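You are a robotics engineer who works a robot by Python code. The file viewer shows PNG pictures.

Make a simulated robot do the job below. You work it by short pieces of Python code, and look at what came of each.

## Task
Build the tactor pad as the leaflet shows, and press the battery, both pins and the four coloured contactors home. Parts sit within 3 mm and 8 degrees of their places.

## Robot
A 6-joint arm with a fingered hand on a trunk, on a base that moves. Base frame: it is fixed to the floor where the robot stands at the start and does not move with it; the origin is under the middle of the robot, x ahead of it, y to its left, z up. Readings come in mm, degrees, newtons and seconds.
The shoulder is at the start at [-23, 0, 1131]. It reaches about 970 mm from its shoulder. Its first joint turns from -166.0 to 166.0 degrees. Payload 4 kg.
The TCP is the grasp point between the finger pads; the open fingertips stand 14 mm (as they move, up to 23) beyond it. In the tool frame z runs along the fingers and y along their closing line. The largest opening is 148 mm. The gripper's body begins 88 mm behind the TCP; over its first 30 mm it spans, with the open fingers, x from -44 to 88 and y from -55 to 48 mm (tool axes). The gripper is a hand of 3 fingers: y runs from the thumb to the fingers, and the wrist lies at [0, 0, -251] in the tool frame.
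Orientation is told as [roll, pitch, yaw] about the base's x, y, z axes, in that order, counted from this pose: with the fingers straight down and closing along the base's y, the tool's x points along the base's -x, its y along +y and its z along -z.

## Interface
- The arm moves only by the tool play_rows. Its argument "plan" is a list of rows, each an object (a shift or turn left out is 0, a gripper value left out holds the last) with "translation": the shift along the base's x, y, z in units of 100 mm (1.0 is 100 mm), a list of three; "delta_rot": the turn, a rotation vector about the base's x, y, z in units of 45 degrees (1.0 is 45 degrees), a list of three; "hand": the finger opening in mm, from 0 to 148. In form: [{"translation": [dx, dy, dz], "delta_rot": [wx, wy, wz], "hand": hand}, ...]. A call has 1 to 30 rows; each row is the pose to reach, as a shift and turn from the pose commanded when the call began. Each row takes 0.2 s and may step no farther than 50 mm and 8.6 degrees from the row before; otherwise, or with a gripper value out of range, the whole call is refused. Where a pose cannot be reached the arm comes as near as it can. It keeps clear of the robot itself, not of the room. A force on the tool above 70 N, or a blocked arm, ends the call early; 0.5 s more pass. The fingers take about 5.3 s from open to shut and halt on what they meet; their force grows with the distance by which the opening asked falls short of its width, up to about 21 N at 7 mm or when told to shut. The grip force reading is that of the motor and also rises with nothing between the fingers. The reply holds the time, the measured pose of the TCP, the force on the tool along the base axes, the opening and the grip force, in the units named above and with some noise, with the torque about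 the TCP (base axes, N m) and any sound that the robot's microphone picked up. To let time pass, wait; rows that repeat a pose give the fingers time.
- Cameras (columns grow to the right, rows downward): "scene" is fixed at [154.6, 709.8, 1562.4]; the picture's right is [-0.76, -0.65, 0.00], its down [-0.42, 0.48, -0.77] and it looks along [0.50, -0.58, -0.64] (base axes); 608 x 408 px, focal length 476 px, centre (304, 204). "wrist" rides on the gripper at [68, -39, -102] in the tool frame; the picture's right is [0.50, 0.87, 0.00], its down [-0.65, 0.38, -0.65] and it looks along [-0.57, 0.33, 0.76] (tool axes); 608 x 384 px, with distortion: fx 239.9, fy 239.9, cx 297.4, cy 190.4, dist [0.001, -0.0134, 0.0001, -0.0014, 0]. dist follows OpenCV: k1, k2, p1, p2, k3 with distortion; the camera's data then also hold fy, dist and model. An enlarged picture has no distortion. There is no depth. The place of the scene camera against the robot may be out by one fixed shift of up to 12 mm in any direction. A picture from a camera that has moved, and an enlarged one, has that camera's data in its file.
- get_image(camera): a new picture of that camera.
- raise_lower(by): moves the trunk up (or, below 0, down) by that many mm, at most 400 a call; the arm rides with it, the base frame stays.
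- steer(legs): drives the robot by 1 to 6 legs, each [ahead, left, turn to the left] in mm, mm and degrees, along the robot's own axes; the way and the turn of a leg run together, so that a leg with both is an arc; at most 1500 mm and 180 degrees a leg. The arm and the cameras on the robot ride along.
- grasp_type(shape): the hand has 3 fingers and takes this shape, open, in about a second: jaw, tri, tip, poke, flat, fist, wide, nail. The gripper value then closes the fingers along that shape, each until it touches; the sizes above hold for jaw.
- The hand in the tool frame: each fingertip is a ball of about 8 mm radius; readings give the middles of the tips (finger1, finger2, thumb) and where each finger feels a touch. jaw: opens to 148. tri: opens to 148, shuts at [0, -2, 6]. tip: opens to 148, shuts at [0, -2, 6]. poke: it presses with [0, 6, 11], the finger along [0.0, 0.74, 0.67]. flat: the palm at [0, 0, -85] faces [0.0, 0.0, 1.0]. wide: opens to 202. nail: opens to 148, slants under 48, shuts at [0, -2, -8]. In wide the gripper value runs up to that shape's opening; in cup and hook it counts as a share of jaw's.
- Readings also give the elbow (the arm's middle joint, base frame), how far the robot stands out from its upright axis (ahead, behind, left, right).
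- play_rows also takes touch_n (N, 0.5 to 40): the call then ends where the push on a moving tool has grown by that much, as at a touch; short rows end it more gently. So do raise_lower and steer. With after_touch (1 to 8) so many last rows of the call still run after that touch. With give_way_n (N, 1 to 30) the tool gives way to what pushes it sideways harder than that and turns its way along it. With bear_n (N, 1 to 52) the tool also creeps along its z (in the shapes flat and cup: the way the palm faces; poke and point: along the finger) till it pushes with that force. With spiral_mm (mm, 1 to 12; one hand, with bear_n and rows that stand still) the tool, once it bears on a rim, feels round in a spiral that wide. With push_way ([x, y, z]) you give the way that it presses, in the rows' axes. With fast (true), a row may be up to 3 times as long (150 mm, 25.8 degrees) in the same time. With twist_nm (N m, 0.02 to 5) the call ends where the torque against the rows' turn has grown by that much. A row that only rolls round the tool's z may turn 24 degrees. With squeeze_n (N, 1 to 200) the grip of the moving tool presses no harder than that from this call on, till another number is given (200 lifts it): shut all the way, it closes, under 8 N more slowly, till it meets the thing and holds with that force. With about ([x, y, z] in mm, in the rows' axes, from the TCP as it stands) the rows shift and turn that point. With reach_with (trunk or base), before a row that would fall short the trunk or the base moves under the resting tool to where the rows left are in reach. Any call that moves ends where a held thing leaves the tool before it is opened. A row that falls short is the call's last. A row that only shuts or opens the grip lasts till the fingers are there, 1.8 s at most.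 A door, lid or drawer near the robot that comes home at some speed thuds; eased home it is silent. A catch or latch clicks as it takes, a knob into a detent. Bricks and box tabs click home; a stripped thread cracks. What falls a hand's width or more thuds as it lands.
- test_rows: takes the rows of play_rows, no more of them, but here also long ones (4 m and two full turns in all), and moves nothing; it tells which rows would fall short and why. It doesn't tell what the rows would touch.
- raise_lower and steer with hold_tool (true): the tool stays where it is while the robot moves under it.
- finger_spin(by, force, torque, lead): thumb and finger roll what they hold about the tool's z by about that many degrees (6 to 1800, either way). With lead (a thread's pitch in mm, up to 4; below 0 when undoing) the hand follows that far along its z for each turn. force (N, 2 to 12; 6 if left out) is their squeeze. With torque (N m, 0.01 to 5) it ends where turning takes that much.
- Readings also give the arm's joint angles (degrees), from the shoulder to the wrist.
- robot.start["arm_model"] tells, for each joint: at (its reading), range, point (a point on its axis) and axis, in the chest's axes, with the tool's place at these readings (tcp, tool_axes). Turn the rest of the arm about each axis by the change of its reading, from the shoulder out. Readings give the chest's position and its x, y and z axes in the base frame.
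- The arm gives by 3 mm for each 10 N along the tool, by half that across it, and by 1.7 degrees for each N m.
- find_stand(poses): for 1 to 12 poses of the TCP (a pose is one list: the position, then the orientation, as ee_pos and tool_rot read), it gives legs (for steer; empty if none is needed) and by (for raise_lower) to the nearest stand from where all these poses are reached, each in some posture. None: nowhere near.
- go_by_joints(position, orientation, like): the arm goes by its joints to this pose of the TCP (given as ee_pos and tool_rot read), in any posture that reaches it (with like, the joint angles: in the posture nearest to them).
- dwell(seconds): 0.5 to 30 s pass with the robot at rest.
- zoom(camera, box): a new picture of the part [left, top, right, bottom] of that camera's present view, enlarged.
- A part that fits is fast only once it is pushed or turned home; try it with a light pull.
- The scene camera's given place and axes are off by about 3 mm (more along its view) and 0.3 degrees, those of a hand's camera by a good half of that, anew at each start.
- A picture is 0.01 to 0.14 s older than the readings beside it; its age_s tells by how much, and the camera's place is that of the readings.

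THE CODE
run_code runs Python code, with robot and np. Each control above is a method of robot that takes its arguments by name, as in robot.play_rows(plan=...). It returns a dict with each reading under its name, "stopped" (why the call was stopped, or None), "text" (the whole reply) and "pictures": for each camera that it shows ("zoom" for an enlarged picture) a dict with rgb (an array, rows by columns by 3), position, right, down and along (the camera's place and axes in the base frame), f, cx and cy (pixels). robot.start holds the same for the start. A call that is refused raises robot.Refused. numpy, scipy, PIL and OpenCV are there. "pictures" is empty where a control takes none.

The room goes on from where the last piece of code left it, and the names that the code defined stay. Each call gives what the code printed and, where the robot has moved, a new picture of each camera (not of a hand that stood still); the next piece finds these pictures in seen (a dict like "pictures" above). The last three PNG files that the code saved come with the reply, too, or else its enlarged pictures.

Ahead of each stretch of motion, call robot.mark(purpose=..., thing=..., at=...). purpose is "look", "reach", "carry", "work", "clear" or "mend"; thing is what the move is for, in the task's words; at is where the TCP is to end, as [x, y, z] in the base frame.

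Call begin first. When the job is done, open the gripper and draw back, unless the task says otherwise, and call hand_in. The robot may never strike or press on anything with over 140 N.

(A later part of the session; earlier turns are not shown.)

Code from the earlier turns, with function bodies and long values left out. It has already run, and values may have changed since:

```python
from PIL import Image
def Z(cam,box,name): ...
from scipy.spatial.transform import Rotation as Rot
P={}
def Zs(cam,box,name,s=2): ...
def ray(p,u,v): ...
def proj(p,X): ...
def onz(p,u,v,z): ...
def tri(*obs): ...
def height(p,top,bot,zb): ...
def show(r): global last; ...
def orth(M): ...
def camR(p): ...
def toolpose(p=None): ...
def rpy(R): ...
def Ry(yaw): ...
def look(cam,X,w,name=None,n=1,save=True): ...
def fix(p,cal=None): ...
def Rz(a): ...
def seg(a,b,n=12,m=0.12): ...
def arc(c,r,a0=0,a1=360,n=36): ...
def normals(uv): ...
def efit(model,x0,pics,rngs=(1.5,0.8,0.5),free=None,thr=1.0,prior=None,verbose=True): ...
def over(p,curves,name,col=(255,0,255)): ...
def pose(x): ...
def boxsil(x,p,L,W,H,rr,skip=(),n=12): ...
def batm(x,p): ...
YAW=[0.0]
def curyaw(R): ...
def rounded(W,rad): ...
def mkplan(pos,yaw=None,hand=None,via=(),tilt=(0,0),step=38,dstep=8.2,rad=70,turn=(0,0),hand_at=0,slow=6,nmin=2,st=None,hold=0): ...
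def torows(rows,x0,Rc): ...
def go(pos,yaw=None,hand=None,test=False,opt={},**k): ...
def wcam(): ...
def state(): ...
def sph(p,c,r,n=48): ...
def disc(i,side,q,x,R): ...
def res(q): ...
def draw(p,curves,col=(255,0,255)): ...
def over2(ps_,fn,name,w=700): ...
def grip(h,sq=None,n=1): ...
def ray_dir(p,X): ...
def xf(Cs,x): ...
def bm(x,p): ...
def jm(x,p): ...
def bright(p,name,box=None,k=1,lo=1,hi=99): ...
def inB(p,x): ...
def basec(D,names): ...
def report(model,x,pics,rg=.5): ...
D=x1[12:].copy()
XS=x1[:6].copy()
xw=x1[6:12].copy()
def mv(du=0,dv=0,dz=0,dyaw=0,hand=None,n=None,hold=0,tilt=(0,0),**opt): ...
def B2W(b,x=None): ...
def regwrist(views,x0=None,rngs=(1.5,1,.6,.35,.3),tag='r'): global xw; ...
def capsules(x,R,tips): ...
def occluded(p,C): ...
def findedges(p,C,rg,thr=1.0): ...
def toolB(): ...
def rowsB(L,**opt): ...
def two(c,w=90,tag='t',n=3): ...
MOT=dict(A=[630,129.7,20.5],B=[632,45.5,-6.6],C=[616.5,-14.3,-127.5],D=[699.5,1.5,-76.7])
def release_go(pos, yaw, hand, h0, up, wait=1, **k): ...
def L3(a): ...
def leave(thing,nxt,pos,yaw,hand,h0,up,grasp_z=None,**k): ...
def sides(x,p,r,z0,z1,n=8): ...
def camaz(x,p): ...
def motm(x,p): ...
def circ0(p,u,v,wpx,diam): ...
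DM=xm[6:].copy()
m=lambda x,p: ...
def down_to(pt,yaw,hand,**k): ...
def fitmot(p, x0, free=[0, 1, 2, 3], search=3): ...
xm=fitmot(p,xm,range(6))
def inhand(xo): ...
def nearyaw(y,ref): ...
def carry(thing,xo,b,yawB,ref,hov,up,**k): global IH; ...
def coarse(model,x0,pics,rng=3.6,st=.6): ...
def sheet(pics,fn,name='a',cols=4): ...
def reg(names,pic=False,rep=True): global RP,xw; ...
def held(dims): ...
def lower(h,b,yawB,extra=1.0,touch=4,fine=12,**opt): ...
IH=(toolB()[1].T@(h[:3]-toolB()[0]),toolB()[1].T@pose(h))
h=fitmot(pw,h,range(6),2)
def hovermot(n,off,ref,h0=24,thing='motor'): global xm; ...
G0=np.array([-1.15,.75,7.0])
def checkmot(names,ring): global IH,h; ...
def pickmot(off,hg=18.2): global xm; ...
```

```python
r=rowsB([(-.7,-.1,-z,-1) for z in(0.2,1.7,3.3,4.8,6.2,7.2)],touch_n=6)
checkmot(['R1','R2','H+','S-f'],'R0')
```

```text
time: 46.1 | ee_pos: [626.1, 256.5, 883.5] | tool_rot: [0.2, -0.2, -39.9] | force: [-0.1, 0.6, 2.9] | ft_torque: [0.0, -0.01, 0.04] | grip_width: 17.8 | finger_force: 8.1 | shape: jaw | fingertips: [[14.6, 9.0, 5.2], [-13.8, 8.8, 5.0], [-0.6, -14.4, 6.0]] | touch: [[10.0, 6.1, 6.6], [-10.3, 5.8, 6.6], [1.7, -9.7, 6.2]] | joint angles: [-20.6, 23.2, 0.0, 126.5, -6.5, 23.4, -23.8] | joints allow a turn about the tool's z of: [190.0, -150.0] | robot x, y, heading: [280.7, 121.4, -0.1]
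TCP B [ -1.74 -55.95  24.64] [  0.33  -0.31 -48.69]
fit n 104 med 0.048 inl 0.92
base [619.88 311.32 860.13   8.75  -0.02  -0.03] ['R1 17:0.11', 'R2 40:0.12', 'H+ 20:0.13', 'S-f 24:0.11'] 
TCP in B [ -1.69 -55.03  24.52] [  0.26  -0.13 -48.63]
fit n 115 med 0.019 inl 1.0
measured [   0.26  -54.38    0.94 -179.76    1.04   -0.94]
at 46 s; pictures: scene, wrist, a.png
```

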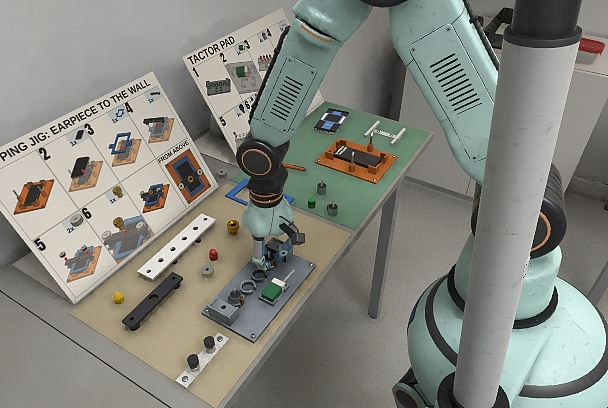

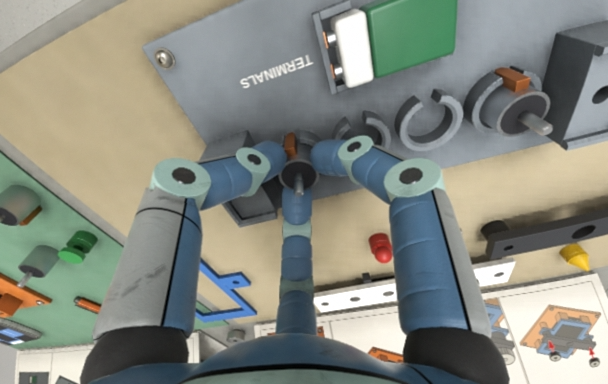

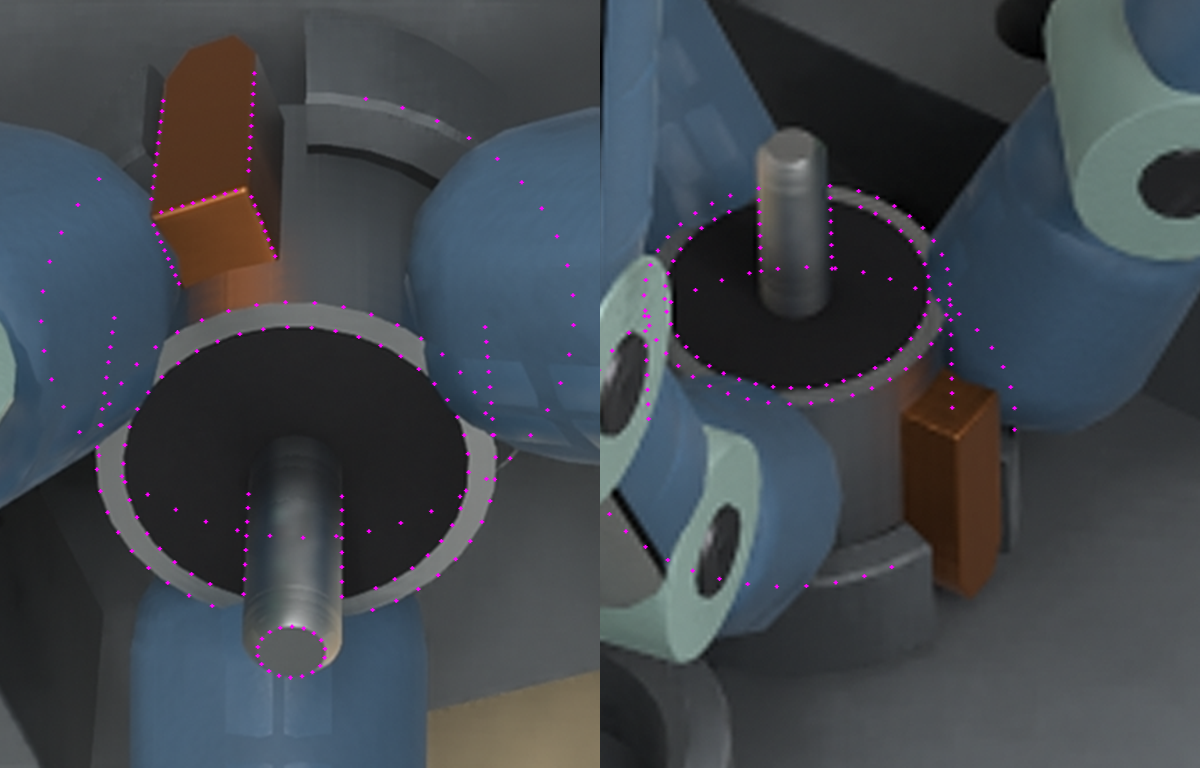

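```python
_motm=motm;TAB=[True]
def motm(x,p):
    o=_motm(x,p);return o if TAB[0] else o[:7]
_fitmot=fitmot
def fitmot(p,x0,free=[0,1,2,3],search=3):
    if TAB[0]: return _fitmot(p,x0,free,search)
    x=_fitmot(p,x0.copy(),[i for i in free if i!=3],search);x[3]=x0[3];return x
TAB[0]=False;MOT['D']=[701,1.5,-77.3]
hovermot('D',330,-47,h0=23)
over2([P['wM'],inB(P['sB'],XS)],lambda q:_motm(xm,q) if q['cam']=='wrist' else sum([motm(np.r_[0,v,0,180,0,0,DM],q)[:1] for v in(-54,54)],[]),'a',700)
```

```text
time: 47.2 | ee_pos: [626.3, 257.0, 883.2] | tool_rot: [0.2, -0.1, -39.9] | force: [-0.2, 1.2, -0.1] | mean force: [0.34, 0.3, 1.58] | ft_torque: [0.0, -0.03, -0.03] | grip_width: 21.8 | finger_force: 0.1 | shape: jaw | fingertips: [[16.8, 10.1, 5.8], [-15.9, 10.2, 6.3], [0.1, -17.4, 6.6]] | touch: [-, -, [-2.3, -28.3, -0.6]] | joint angles: [-20.6, 23.3, 0.0, 126.4, -6.5, 23.5, -23.7] | joints allow a turn about the tool's z of: [190.0, -150.0] | robot x, y, heading: [280.7, 121.4, -0.1]
time: 50.1 | ee_pos: [701.8, 1.6, 897.0] | tool_rot: [-0.3, 0.0, -47.4] | force: [-0.3, -0.3, -0.8] | ft_torque: [0.02, 0.01, -0.04] | grip_width: 36.9 | finger_force: 0.0 | shape: jaw | fingertips: [[21.7, 13.2, 5.9], [-22.1, 12.8, 6.4], [0.1, -25.9, 5.4]] | joint angles: [14.9, 27.2, 0.0, 113.3, 3.0, 32.7, -59.9] | joints allow a turn about the tool's z of: [230.0, -110.0] | robot x, y, heading: [280.7, 121.4, -0.1]
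TCP [701.46   2.64 898.31] [ -0.26   0.1  -47.44] err [ 0.46  1.14 -0.69]
fit n 129 med 0.018 inl 1.0
[701.32   1.17 852.32 -77.3    0.     0.  ] in tool [-1.07 -0.89 45.99]
at 50 s; pictures: scene, wrist, a.png
```

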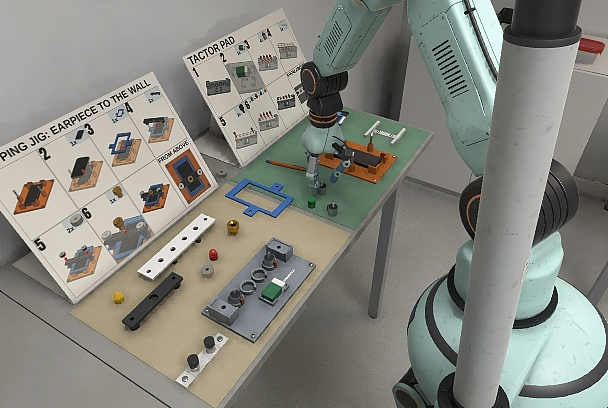

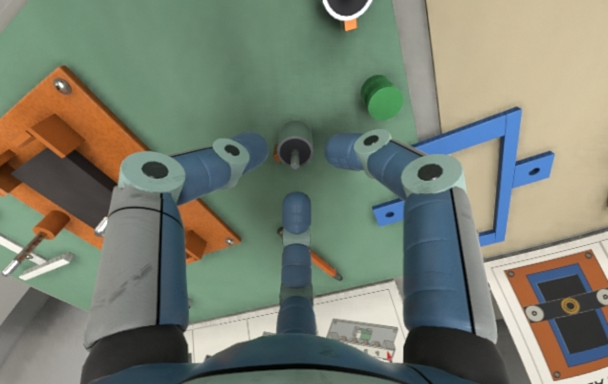

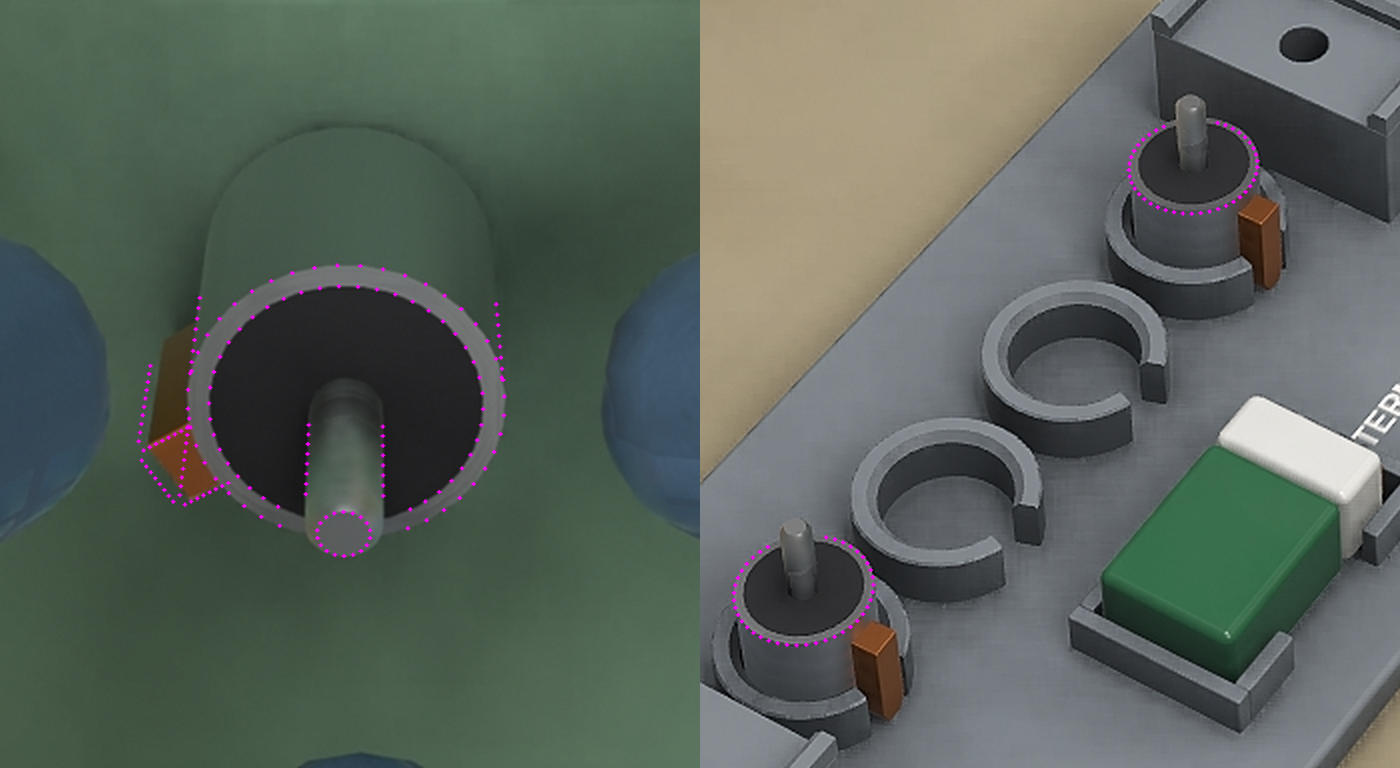

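```python
DM[5]=15.4;DM[7]=18.1;xm[6:]=DM
pB=look('wrist',[634,45.5,872],90,'wB',n=2,save=False);look('wrist',[688,55,865],75,'w_grn2',n=2,save=False)
TAB[0]=True;xB=fitmot(pB,np.r_[633,45.5,852.3,-6,0,0,DM]);print('B',xB[:4]);TAB[0]=False
pickmot(330)
r=carry('motor',xm,[0,18,0],180,-141,24,945)
checkmot(['R1','H+','H-','S-f','S+f','S+b','S-b'],'R2')
over2([inB(P['tw'],xw),inB(P['ts'],XS)],lambda p:_motm(h,p),'a',600)
```

```text
fit n 78 med 0.061 inl 0.99
B [634.82  45.88 847.47  -2.32]
time: 51.0 | ee_pos: [700.1, -0.7, 878.2] | tool_rot: [-0.3, -0.1, -47.4] | force: [0.7, 0.3, 0.2] | ft_torque: [-0.03, -0.03, 0.01] | grip_width: 30.1 | finger_force: 0.0 | shape: jaw | fingertips: [[17.9, 10.4, 5.6], [-17.4, 9.7, 4.4], [-0.3, -22.0, 4.9]] | joint angles: [15.0, 29.6, 0.0, 113.6, 3.2, 29.9, -60.3] | joints allow a turn about the tool's z of: [230.0, -110.0] | robot x, y, heading: [280.7, 121.4, -0.1]
TCP [700.41   0.55 878.79] [ -0.35  -0.11 -47.37] err [ 0.42 -0.95  1.27]
fit n 126 med 0.022 inl 1.0
[701.87   0.6  853.37 -77.3    0.     0.  ] in tool [-0.9   1.27 25.42]
time: 52.4 | ee_pos: [700.1, -0.8, 878.2] | tool_rot: [-0.3, -0.1, -47.4] | force: [-0.6, -0.2, -0.1] | mean force: [0.13, 0.08, 0.33] | ft_torque: [0.02, -0.06, -0.01] | grip_width: 19.1 | finger_force: 10.2 | shape: jaw | fingertips: [[15.1, 7.9, 5.3], [-12.7, 8.3, 5.2], [-0.2, -16.4, 4.9]] | touch: [[11.1, 4.6, 5.3], [-7.7, 6.3, 4.0], [0.2, -11.0, 4.5]] | joint angles: [15.0, 29.6, 0.0, 113.7, 3.2, 29.9, -60.3] | joints allow a turn about the tool's z of: [230.0, -110.0] | robot x, y, heading: [280.7, 121.4, -0.1]
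fit n 82 med 0.021 inl 1.0
[700.79   0.37 854.41 -77.3   -0.13  -0.7 ] in tool [-0.33  0.3  24.38]
time: 55.8 | ee_pos: [613.3, 329.5, 905.4] | tool_rot: [0.3, 0.0, -141.0] | force: [0.2, -0.2, 0.0] | ft_torque: [0.0, 0.02, 0.0] | grip_width: 19.1 | finger_force: 9.9 | shape: jaw | fingertips: [[15.0, 9.1, 5.3], [-12.9, 6.4, 5.2], [-0.2, -16.4, 4.9]] | touch: [[10.6, 4.9, 5.3], [-8.6, 5.6, 5.0], [-0.1, -10.8, 5.1]] | joint angles: [-31.2, 22.6, 0.0, 122.4, -8.3, 29.0, 89.4] | joints allow a turn about the tool's z of: [80.0, -260.0] | robot x, y, heading: [280.7, 121.4, -0.1]
TCP [613.44 330.99 905.76] [   0.22    0.17 -141.07] err [-1.71  0.76 -2.13]
fit n 95 med 0.051 inl 0.99
base [617.77 311.64 859.29   8.8    0.24   0.13] ['R1 20:0.12', 'H+ 24:0.07', 'H- 24:0.08', 'S-f 0:0.00', 'S+f 24:0.06', 'S+b 0:0.00', 'S-b 0:0.00'] 
TCP in B [-1.4  20.   46.37] [   0.49    0.12 -149.88]
fit n 81 med 0.018 inl 1.0
measured [  -1.46   19.26   21.96 -179.81   -1.15   -0.21]
at 56 s; pictures: scene, wrist, a.png
```

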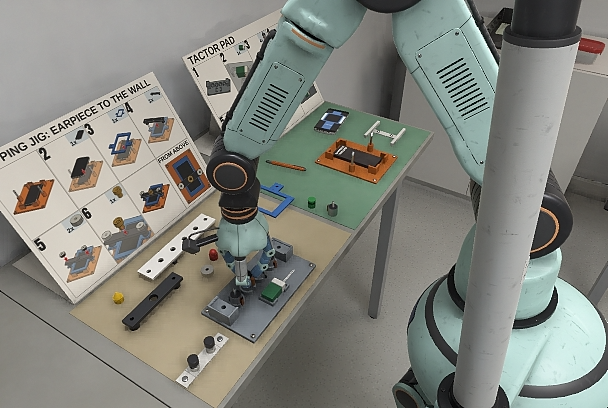

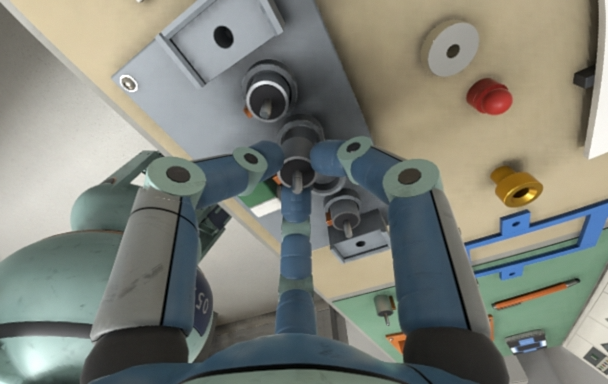

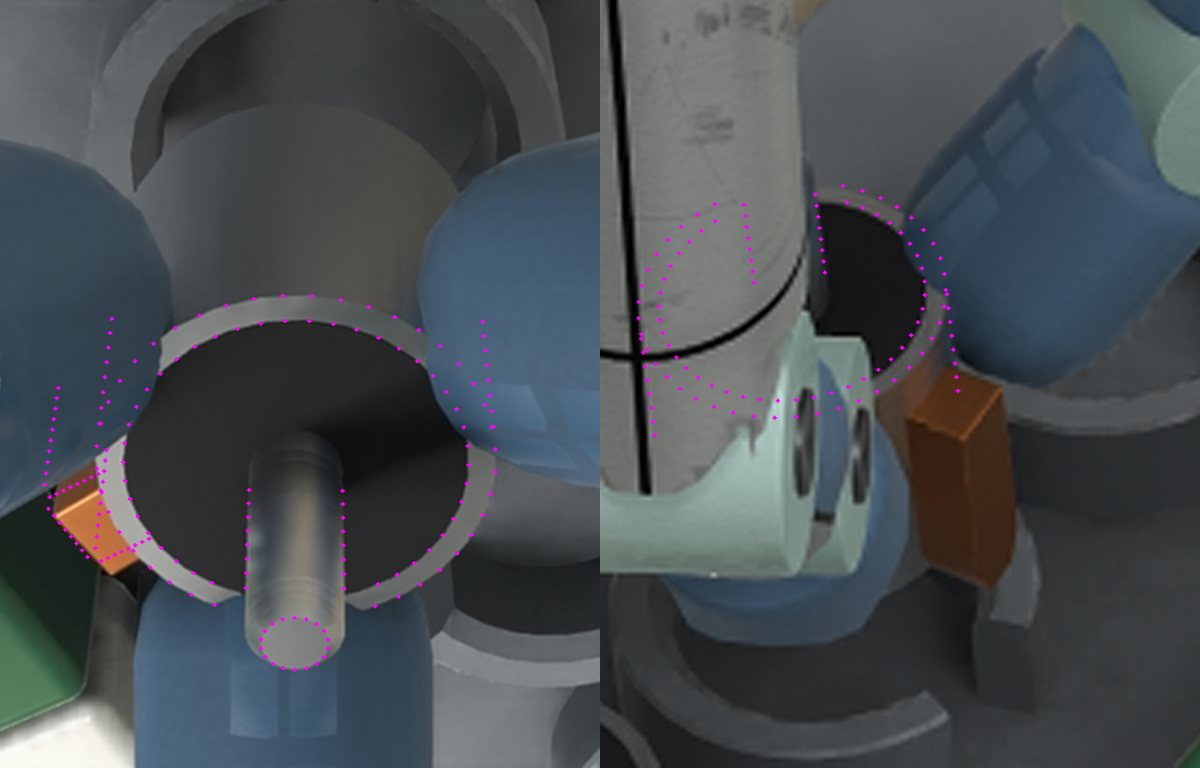

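```python
pw=inB(P['tw'],xw);c=h[:3]+pose(h)@[0,0,18.1]
tb=(onz(pw,55+308,516,c[2])+onz(pw,109+308,575,c[2]))/2-c;a=np.degrees(np.arctan2(tb[1],tb[0]));print(a,np.linalg.norm(tb))
look('wrist',[733,316,865],70,'w_red2',n=2,save=False);xw_red2=xw.copy()
h[3]=a;h[1]+=.15
r=lower(h,[0,18,0],180,extra=-.8,touch=6)
checkmot(['R1','H+','H-','S+f'],'R2')
```

```text
-175.19643577791587 15.23278168915315
shift [  1.51  -1.42 -21.96] -4.8035642220841055
time: 58.0 | ee_pos: [615.7, 328.4, 891.2] | tool_rot: [0.1, -0.1, -145.7] | force: [-0.7, 0.1, -0.6] | ft_torque: [0.01, 0.0, -0.02] | grip_width: 18.4 | finger_force: 10.0 | shape: jaw | fingertips: [[15.3, 6.9, 4.8], [-12.9, 6.4, 5.2], [-0.4, -17.4, 5.9]] | touch: [[10.2, 3.9, 5.3], [-8.3, 5.4, 5.5], [-0.3, -11.6, 5.8]] | joint angles: [-30.7, 24.7, 0.0, 122.2, -8.6, 27.2, 93.9] | joints allow a turn about the tool's z of: [80.0, -260.0] | robot x, y, heading: [280.7, 121.4, -0.1] | stopped in row 8: the force on the tool changed by as much as was asked; the commanded pose now lies on the row's line, as far along as the tool got
TCP B [ 1.13 17.96 32.46] [   0.49    0.08 -154.54]
fit n 95 med 0.061 inl 0.96
base [617.94 311.22 860.02   8.72   0.14   0.15] ['R1 21:0.10', 'H+ 24:0.06', 'H- 24:0.10', 'S+f 24:0.15'] 
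TCP in B [ 0.98 18.34 31.76] [   0.42    0.15 -154.45]
fit n 80 med 0.015 inl 1.0
measured [  0.48  17.75   7.21 175.62  -2.27  -0.16]
at 58 s; pictures: scene, wrist, a.png
```

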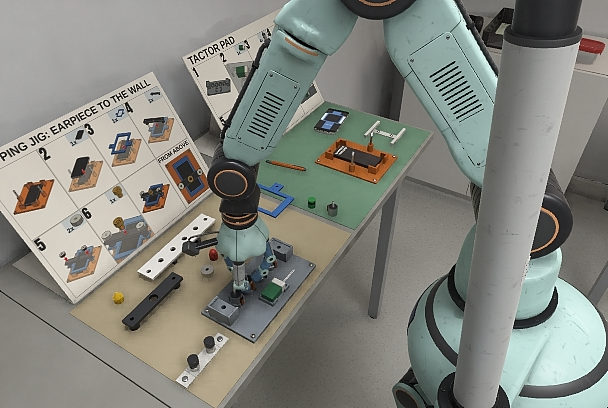

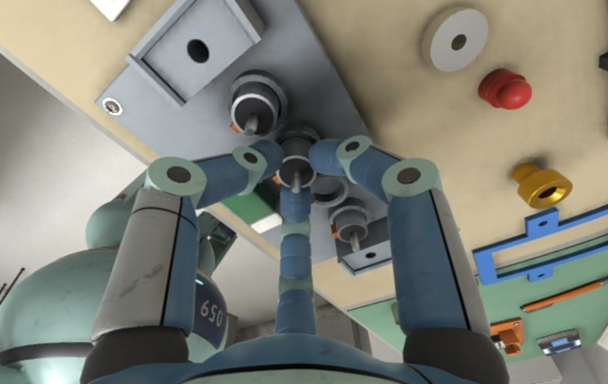

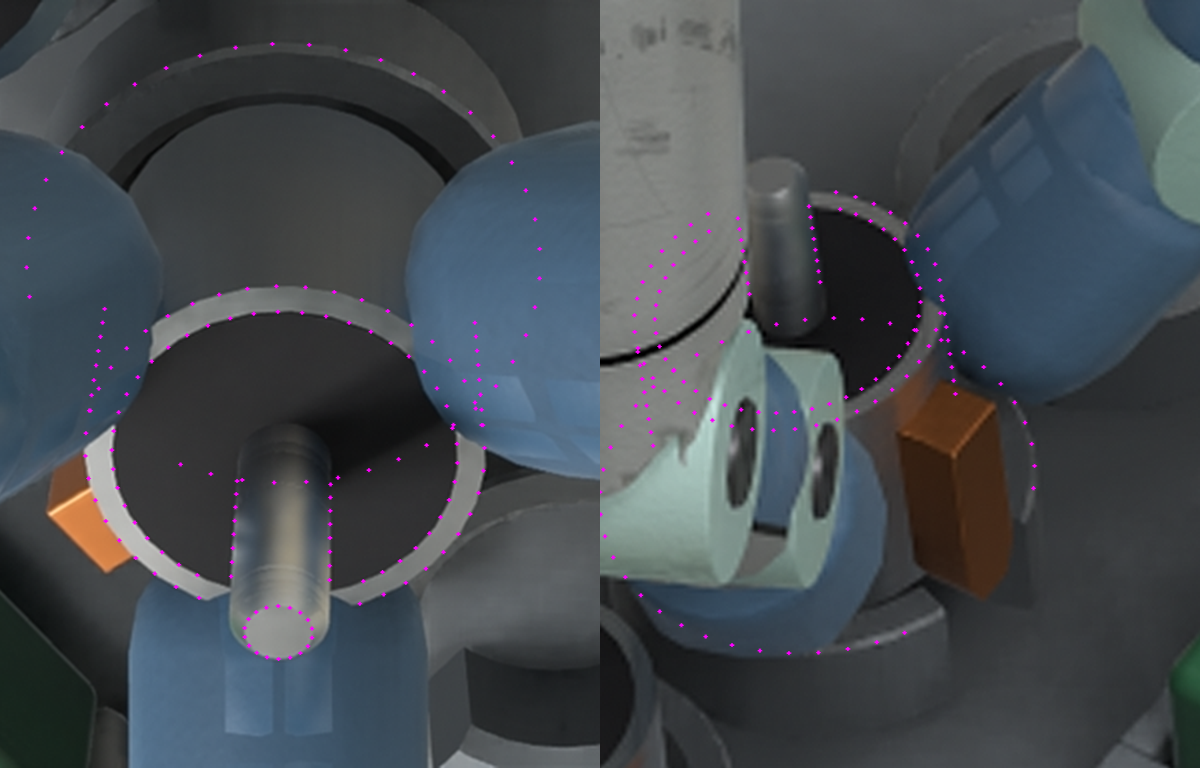

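```python
r=rowsB([(-.7,-.1,-z,0) for z in(0.2,1.7,3.3,4.8,6.3)],touch_n=6)
checkmot(['R1','H+','H-','S+f'],'R2')
if h[2]<2:
    TAB[0]=True;MOT['B']=[632.5,45.5,-3]
    hovermot('B',210,-215,h0=24)
```

```text
time: 59.3 | ee_pos: [615.9, 328.9, 885.2] | tool_rot: [0.1, -0.1, -145.7] | force: [-0.3, 0.0, -0.4] | ft_torque: [0.02, 0.04, -0.01] | grip_width: 18.4 | finger_force: 10.0 | shape: jaw | fingertips: [[15.3, 6.9, 4.8], [-12.9, 6.4, 5.2], [-0.4, -17.4, 5.9]] | touch: [[10.0, 3.8, 5.0], [-7.9, 4.5, 4.5], [-0.2, -12.2, 5.9]] | joint angles: [-30.7, 25.5, 0.0, 122.3, -8.9, 26.2, 94.2] | joints allow a turn about the tool's z of: [70.0, -260.0] | robot x, y, heading: [280.7, 121.4, -0.1]
TCP B [-1.01 19.04 24.88] [   0.44    0.06 -154.52]
fit n 105 med 0.049 inl 0.98
base [616.29 311.92 859.34   8.64   0.06   0.22] ['R1 31:0.12', 'H+ 24:0.09', 'H- 24:0.10', 'S+f 24:0.13'] 
TCP in B [ 0.45 18.08 25.58] [   0.42    0.16 -154.45]
fit n 80 med 0.015 inl 1.0
measured [  0.25  17.5    1.11 175.63  -2.26  -0.78]
time: 60.1 | ee_pos: [615.9, 328.9, 885.4] | tool_rot: [0.1, -0.1, -145.7] | force: [0.5, -0.3, 0.0] | mean force: [0.07, -0.01, -0.24] | ft_torque: [-0.01, 0.01, -0.01] | grip_width: 22.6 | finger_force: 0.1 | shape: jaw | fingertips: [[16.2, 9.0, 5.6], [-14.5, 7.8, 5.6], [0.3, -18.8, 5.6]] | joint angles: [-30.7, 25.5, 0.0, 122.3, -8.9, 26.2, 94.2] | joints allow a turn about the tool's z of: [70.0, -260.0] | robot x, y, heading: [280.7, 121.4, -0.1]
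time: 63.2 | ee_pos: [633.9, 42.2, 897.7] | tool_rot: [0.1, 0.2, 146.7] | force: [0.0, -0.8, 0.1] | ft_torque: [-0.02, 0.01, -0.01] | grip_width: 35.9 | finger_force: 0.1 | shape: jaw | fingertips: [[23.2, 12.8, 6.1], [-22.8, 12.3, 6.4], [0.1, -26.0, 6.6]] | joint angles: [11.5, 20.1, 0.0, 128.0, 3.2, 24.6, 109.0] | joints allow a turn about the tool's z of: [60.0, -280.0] | robot x, y, heading: [280.7, 121.4, -0.1]
TCP [634.03  44.22 898.65] [  0.07   0.25 146.79] err [ 1.53 -1.28 -0.35]
fit n 168 med 0.032 inl 1.0
[630.83  46.64 852.64  -3.6    0.     0.  ] in tool [-4.2  -0.32 46.  ]
at 63 s; pictures: scene, wrist, a.png
```

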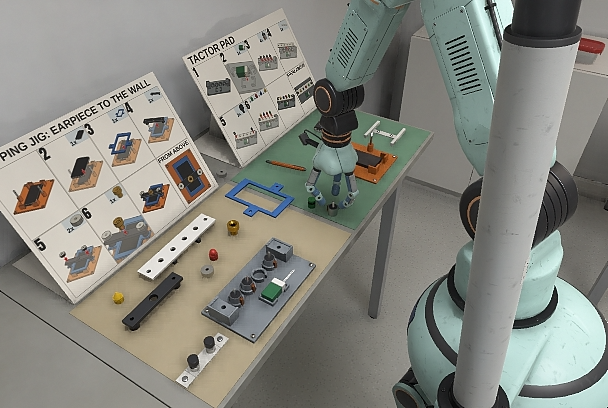

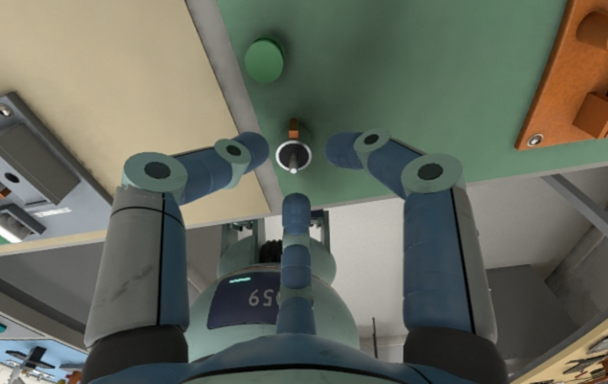

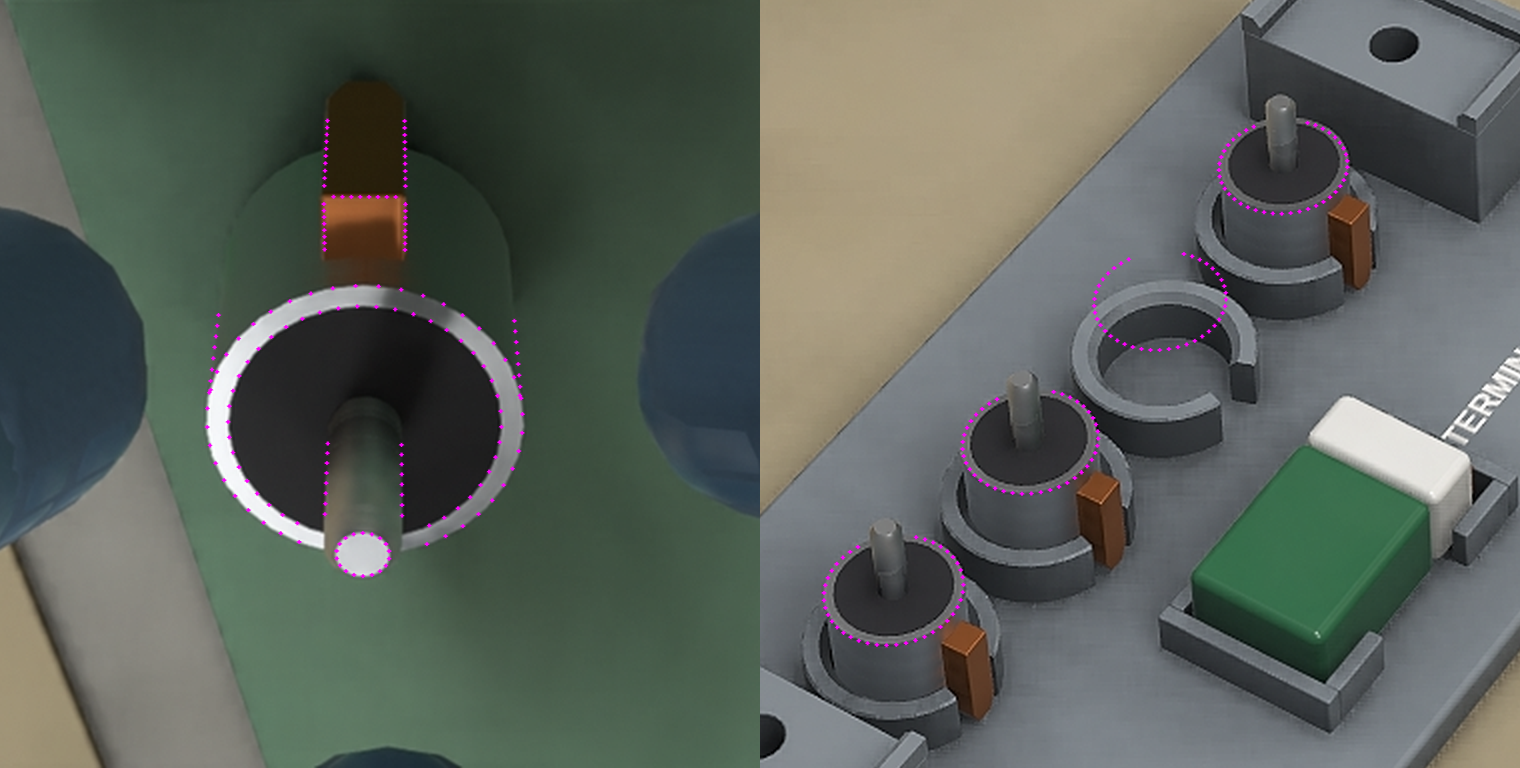

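```python
look('wrist',[686,56,865],70,'w_grn3',n=2,save=False)
pickmot(210)
r=carry('motor',xm,[0,-18,0],180,-21,24,955,turn=(15,22),rad=35)
checkmot(['H+','H-','S-f','S+f','S+b','S-b'],'R1')
```

```text
time: 64.2 | ee_pos: [631.4, 45.1, 877.5] | tool_rot: [0.1, -0.2, 146.2] | force: [0.0, -0.3, 0.5] | ft_torque: [-0.02, 0.01, 0.05] | grip_width: 29.2 | finger_force: 0.0 | shape: jaw | fingertips: [[20.3, 11.4, 5.3], [-20.2, 12.1, 5.5], [-0.1, -22.6, 5.8]] | joint angles: [11.3, 23.2, 0.0, 128.2, 4.2, 21.9, 108.7] | joints allow a turn about the tool's z of: [60.0, -280.0] | robot x, y, heading: [280.7, 121.4, -0.1]
TCP [633.03  46.02 877.12] [ -0.06  -0.14 146.18] err [ 0.83 -0.6  -0.71]
fit n 173 med 0.023 inl 1.0
[631.82  45.95 851.68  -3.52   0.     0.  ] in tool [-0.9   0.76 25.45]
time: 65.5 | ee_pos: [631.6, 45.2, 877.5] | tool_rot: [0.1, -0.2, 146.2] | force: [-0.4, -0.6, -1.0] | mean force: [0.03, -0.12, 0.13] | ft_torque: [0.02, -0.01, 0.02] | grip_width: 17.4 | finger_force: 10.2 | shape: jaw | fingertips: [[15.2, 8.0, 6.0], [-14.0, 7.0, 5.9], [0.3, -15.6, 5.8]] | touch: [[9.5, 6.6, 5.6], [-8.8, 6.7, 6.4], [-0.8, -9.6, 5.9]] | joint angles: [11.3, 23.1, 0.0, 128.2, 4.2, 21.9, 108.7] | joints allow a turn about the tool's z of: [60.0, -280.0] | robot x, y, heading: [280.7, 121.4, -0.1]
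fit n 129 med 0.027 inl 1.0
[631.41  45.93 852.63  -2.79   0.29   0.51] in tool [-1.34  1.13 24.55]
27 rows; NOT MOVED; would fall short: row 24, 25, 26, 27 (row 24: joint 6 at its end (1 is at the shoulder); short by 7.0 mm and 158.0 degrees; another posture of the arm reaches the last pose; with reach_with the robot looks for a place from which the rows are in reach)
fingertips at the last pose, as now bent (base frame): [[607.0, 307.0, 903.0], [633.0, 296.0, 903.0], [611.0, 279.0, 903.0]]
fit n 32 med 0.06 inl 0.78
base [607.57 325.54 850.2    8.66   0.03  -0.36] ['H+ 0:0.00', 'H- 9:0.16', 'S-f 24:0.23', 'S+f 0:0.00', 'S+b 0:0.00', 'S-b 0:0.00'] 
TCP in B [ -16.58 -280.15   26.97] [  0.16  -0.39 137.55]
fit n 129 med 0.019 inl 1.0
measured [ -18.56 -280.      2.41  -11.97    0.41    0.87]
at 66 s; pictures: scene, wrist, a.png
```

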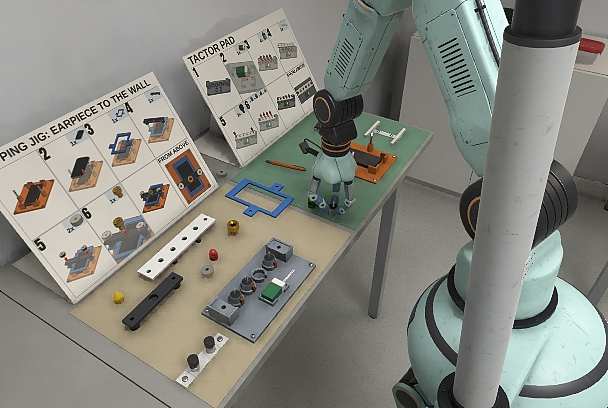

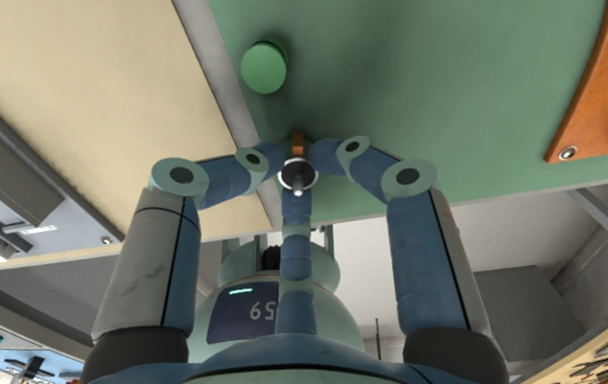

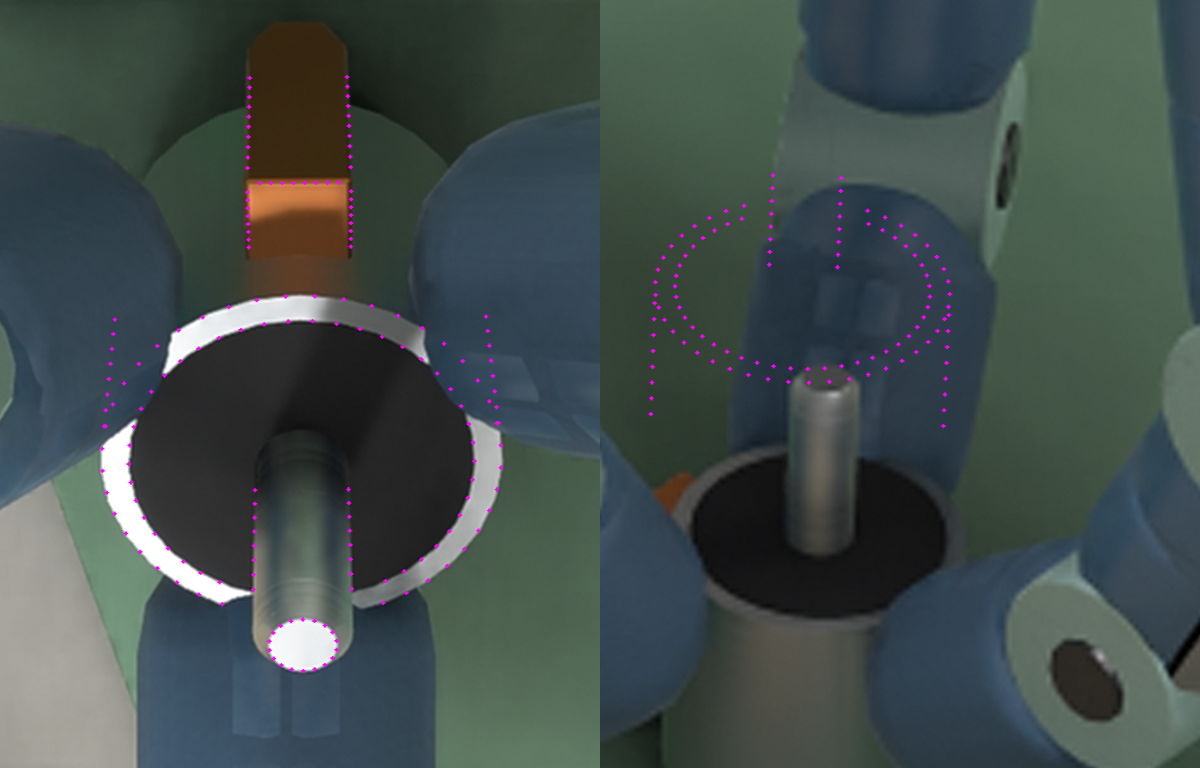

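```python
def torows(rows,x0,Rc):
    o=[];pv=np.zeros(3)
    for xx,Rk,h_ in rows:
        w=Rot.from_matrix(Rk@Rc.T).as_rotvec(degrees=True)
        if np.linalg.norm(w-pv)>180: w=w-360*w/np.linalg.norm(w)
        pv=w
        d=dict(translation=[float(a) for a in (xx-x0)/100],delta_rot=[float(a) for a in w/45])
        if h_ is not None: d['hand']=float(h_)
        o.append(d)
    return o
r=carry('motor',xm,[0,-18,0],180,-21,20,955,turn=(15,26),rad=35)
assert r
checkmot(['H+','H-','S-f','S+f','S+b','S-b'],'R1')
```

```text
time: 71.4 | ee_pos: [617.1, 294.1, 904.3] | tool_rot: [0.0, 0.0, -22.2] | force: [0.9, -0.3, -0.3] | ft_torque: [0.0, 0.01, 0.01] | grip_width: 17.5 | finger_force: 10.0 | shape: jaw | fingertips: [[15.2, 8.0, 6.0], [-13.8, 9.1, 6.2], [0.1, -15.0, 5.0]] | touch: [[10.1, 5.5, 6.3], [-8.2, 7.6, 5.8], [-0.3, -9.9, 5.1]] | joint angles: [-26.3, 21.3, 0.0, 125.0, -7.0, 27.4, -35.4] | joints allow a turn about the tool's z of: [210.0, -130.0] | robot x, y, heading: [280.7, 121.4, -0.1]
TCP [617.15 296.38 904.71] [ -0.     0.08 -22.24] err [-1.7   2.71  0.65]
fit n 100 med 0.078 inl 0.92
base [619.94 313.12 859.31   8.78  -0.     0.38] ['H+ 24:0.07', 'H- 13:0.16', 'S-f 24:0.10', 'S+f 24:0.18', 'S+b 15:0.24', 'S-b 0:0.00'] 
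TCP in B [ -5.6  -16.07  45.38] [  0.14  -0.27 -31.02]
fit n 126 med 0.029 inl 1.0
measured [ -3.91 -15.74  21.09 179.66  -0.65  -0.22]
at 71 s; pictures: scene, wrist, a.png
```

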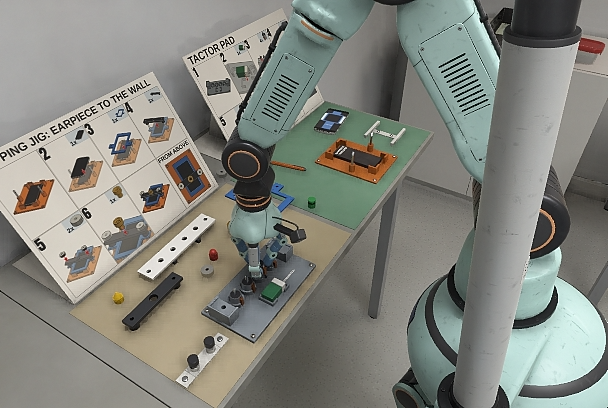

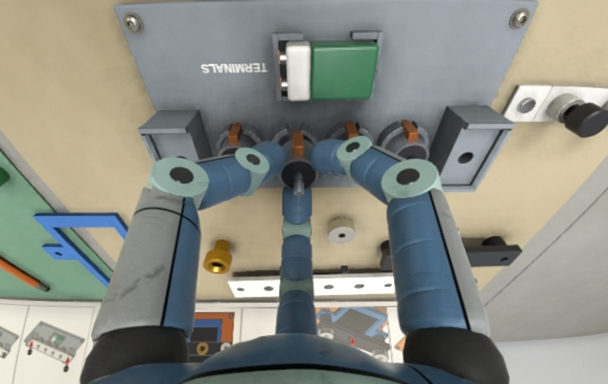

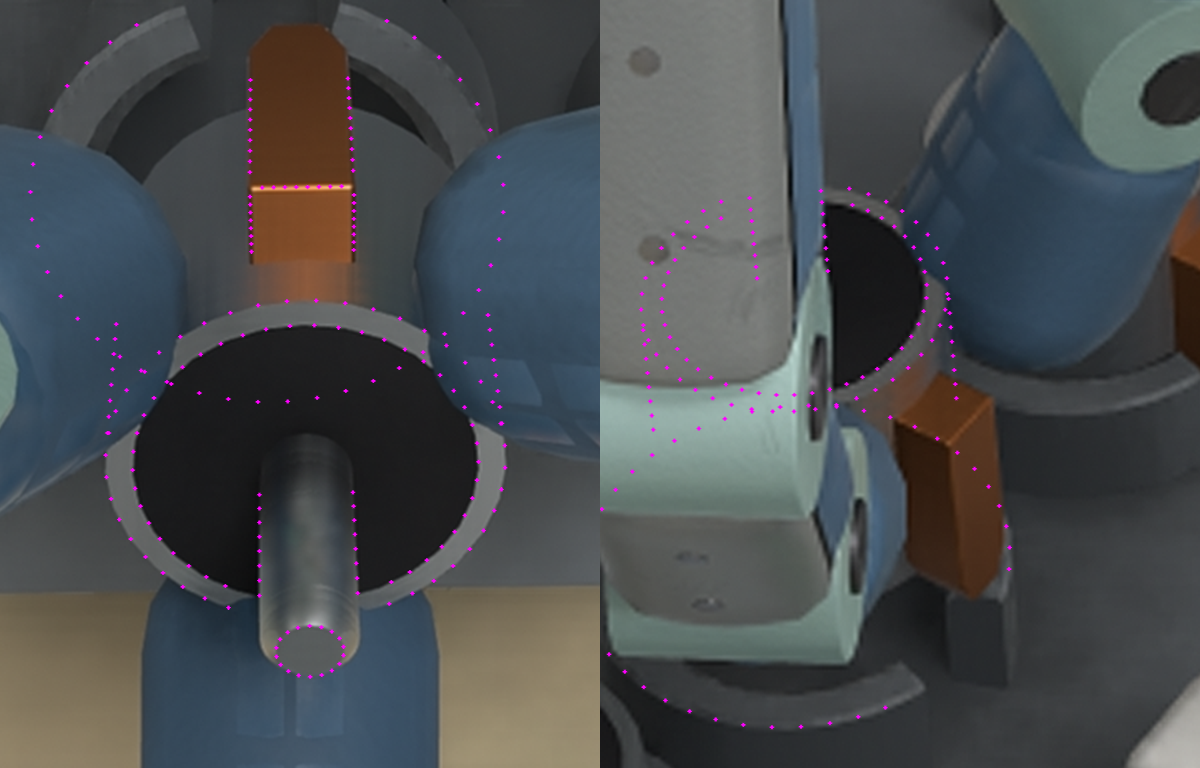

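```python
pbw=inB(look('wrist',[806,343,868],230,'w_bar2',n=2,save=False),xw)
r=lower(h,[-.5,-18,0],180,extra=-.8,touch=6)
checkmot(['H+','H-','S-f','S+f','S+b'],'R1')
pbs=inB(look('scene',[806,343,868],230,'s_bar',n=3),XS);Image.fromarray(pbw['big']).save('b.png')
```

```text
shift [  3.42  -2.27 -21.09] 0.34378767811799094
time: 73.7 | ee_pos: [620.6, 291.8, 884.6] | tool_rot: [0.0, 0.0, -21.6] | force: [-2.0, 1.2, 0.8] | ft_torque: [0.07, 0.06, 0.0] | grip_width: 17.4 | finger_force: 10.4 | shape: jaw | fingertips: [[14.8, 8.2, 5.1], [-13.8, 9.1, 6.2], [0.1, -15.0, 5.0]] | touch: [[10.1, 5.9, 6.9], [-8.5, 6.8, 5.9], [0.0, -9.9, 4.8]] | joint angles: [-25.5, 24.3, 0.0, 124.4, -7.3, 24.9, -36.3] | joints allow a turn about the tool's z of: [210.0, -130.0] | robot x, y, heading: [280.7, 121.4, -0.1]
TCP B [ -1.66 -20.32  26.24] [  0.16  -0.2  -30.56]
fit n 103 med 0.08 inl 0.82
base [619.57 311.43 860.18   8.76   0.1    0.19] ['H+ 24:0.10', 'H- 8:0.27', 'S-f 24:0.11', 'S+f 24:0.25', 'S+b 24:0.25'] 
TCP in B [ -0.94 -18.68  25.4 ] [ -0.    -0.07 -30.54]
fit n 123 med 0.024 inl 1.0
measured [   0.02  -17.99    1.2  -179.      0.09    0.72]
at 74 s; pictures: scene, wrist, a.png, s_bar.png, b.png
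```

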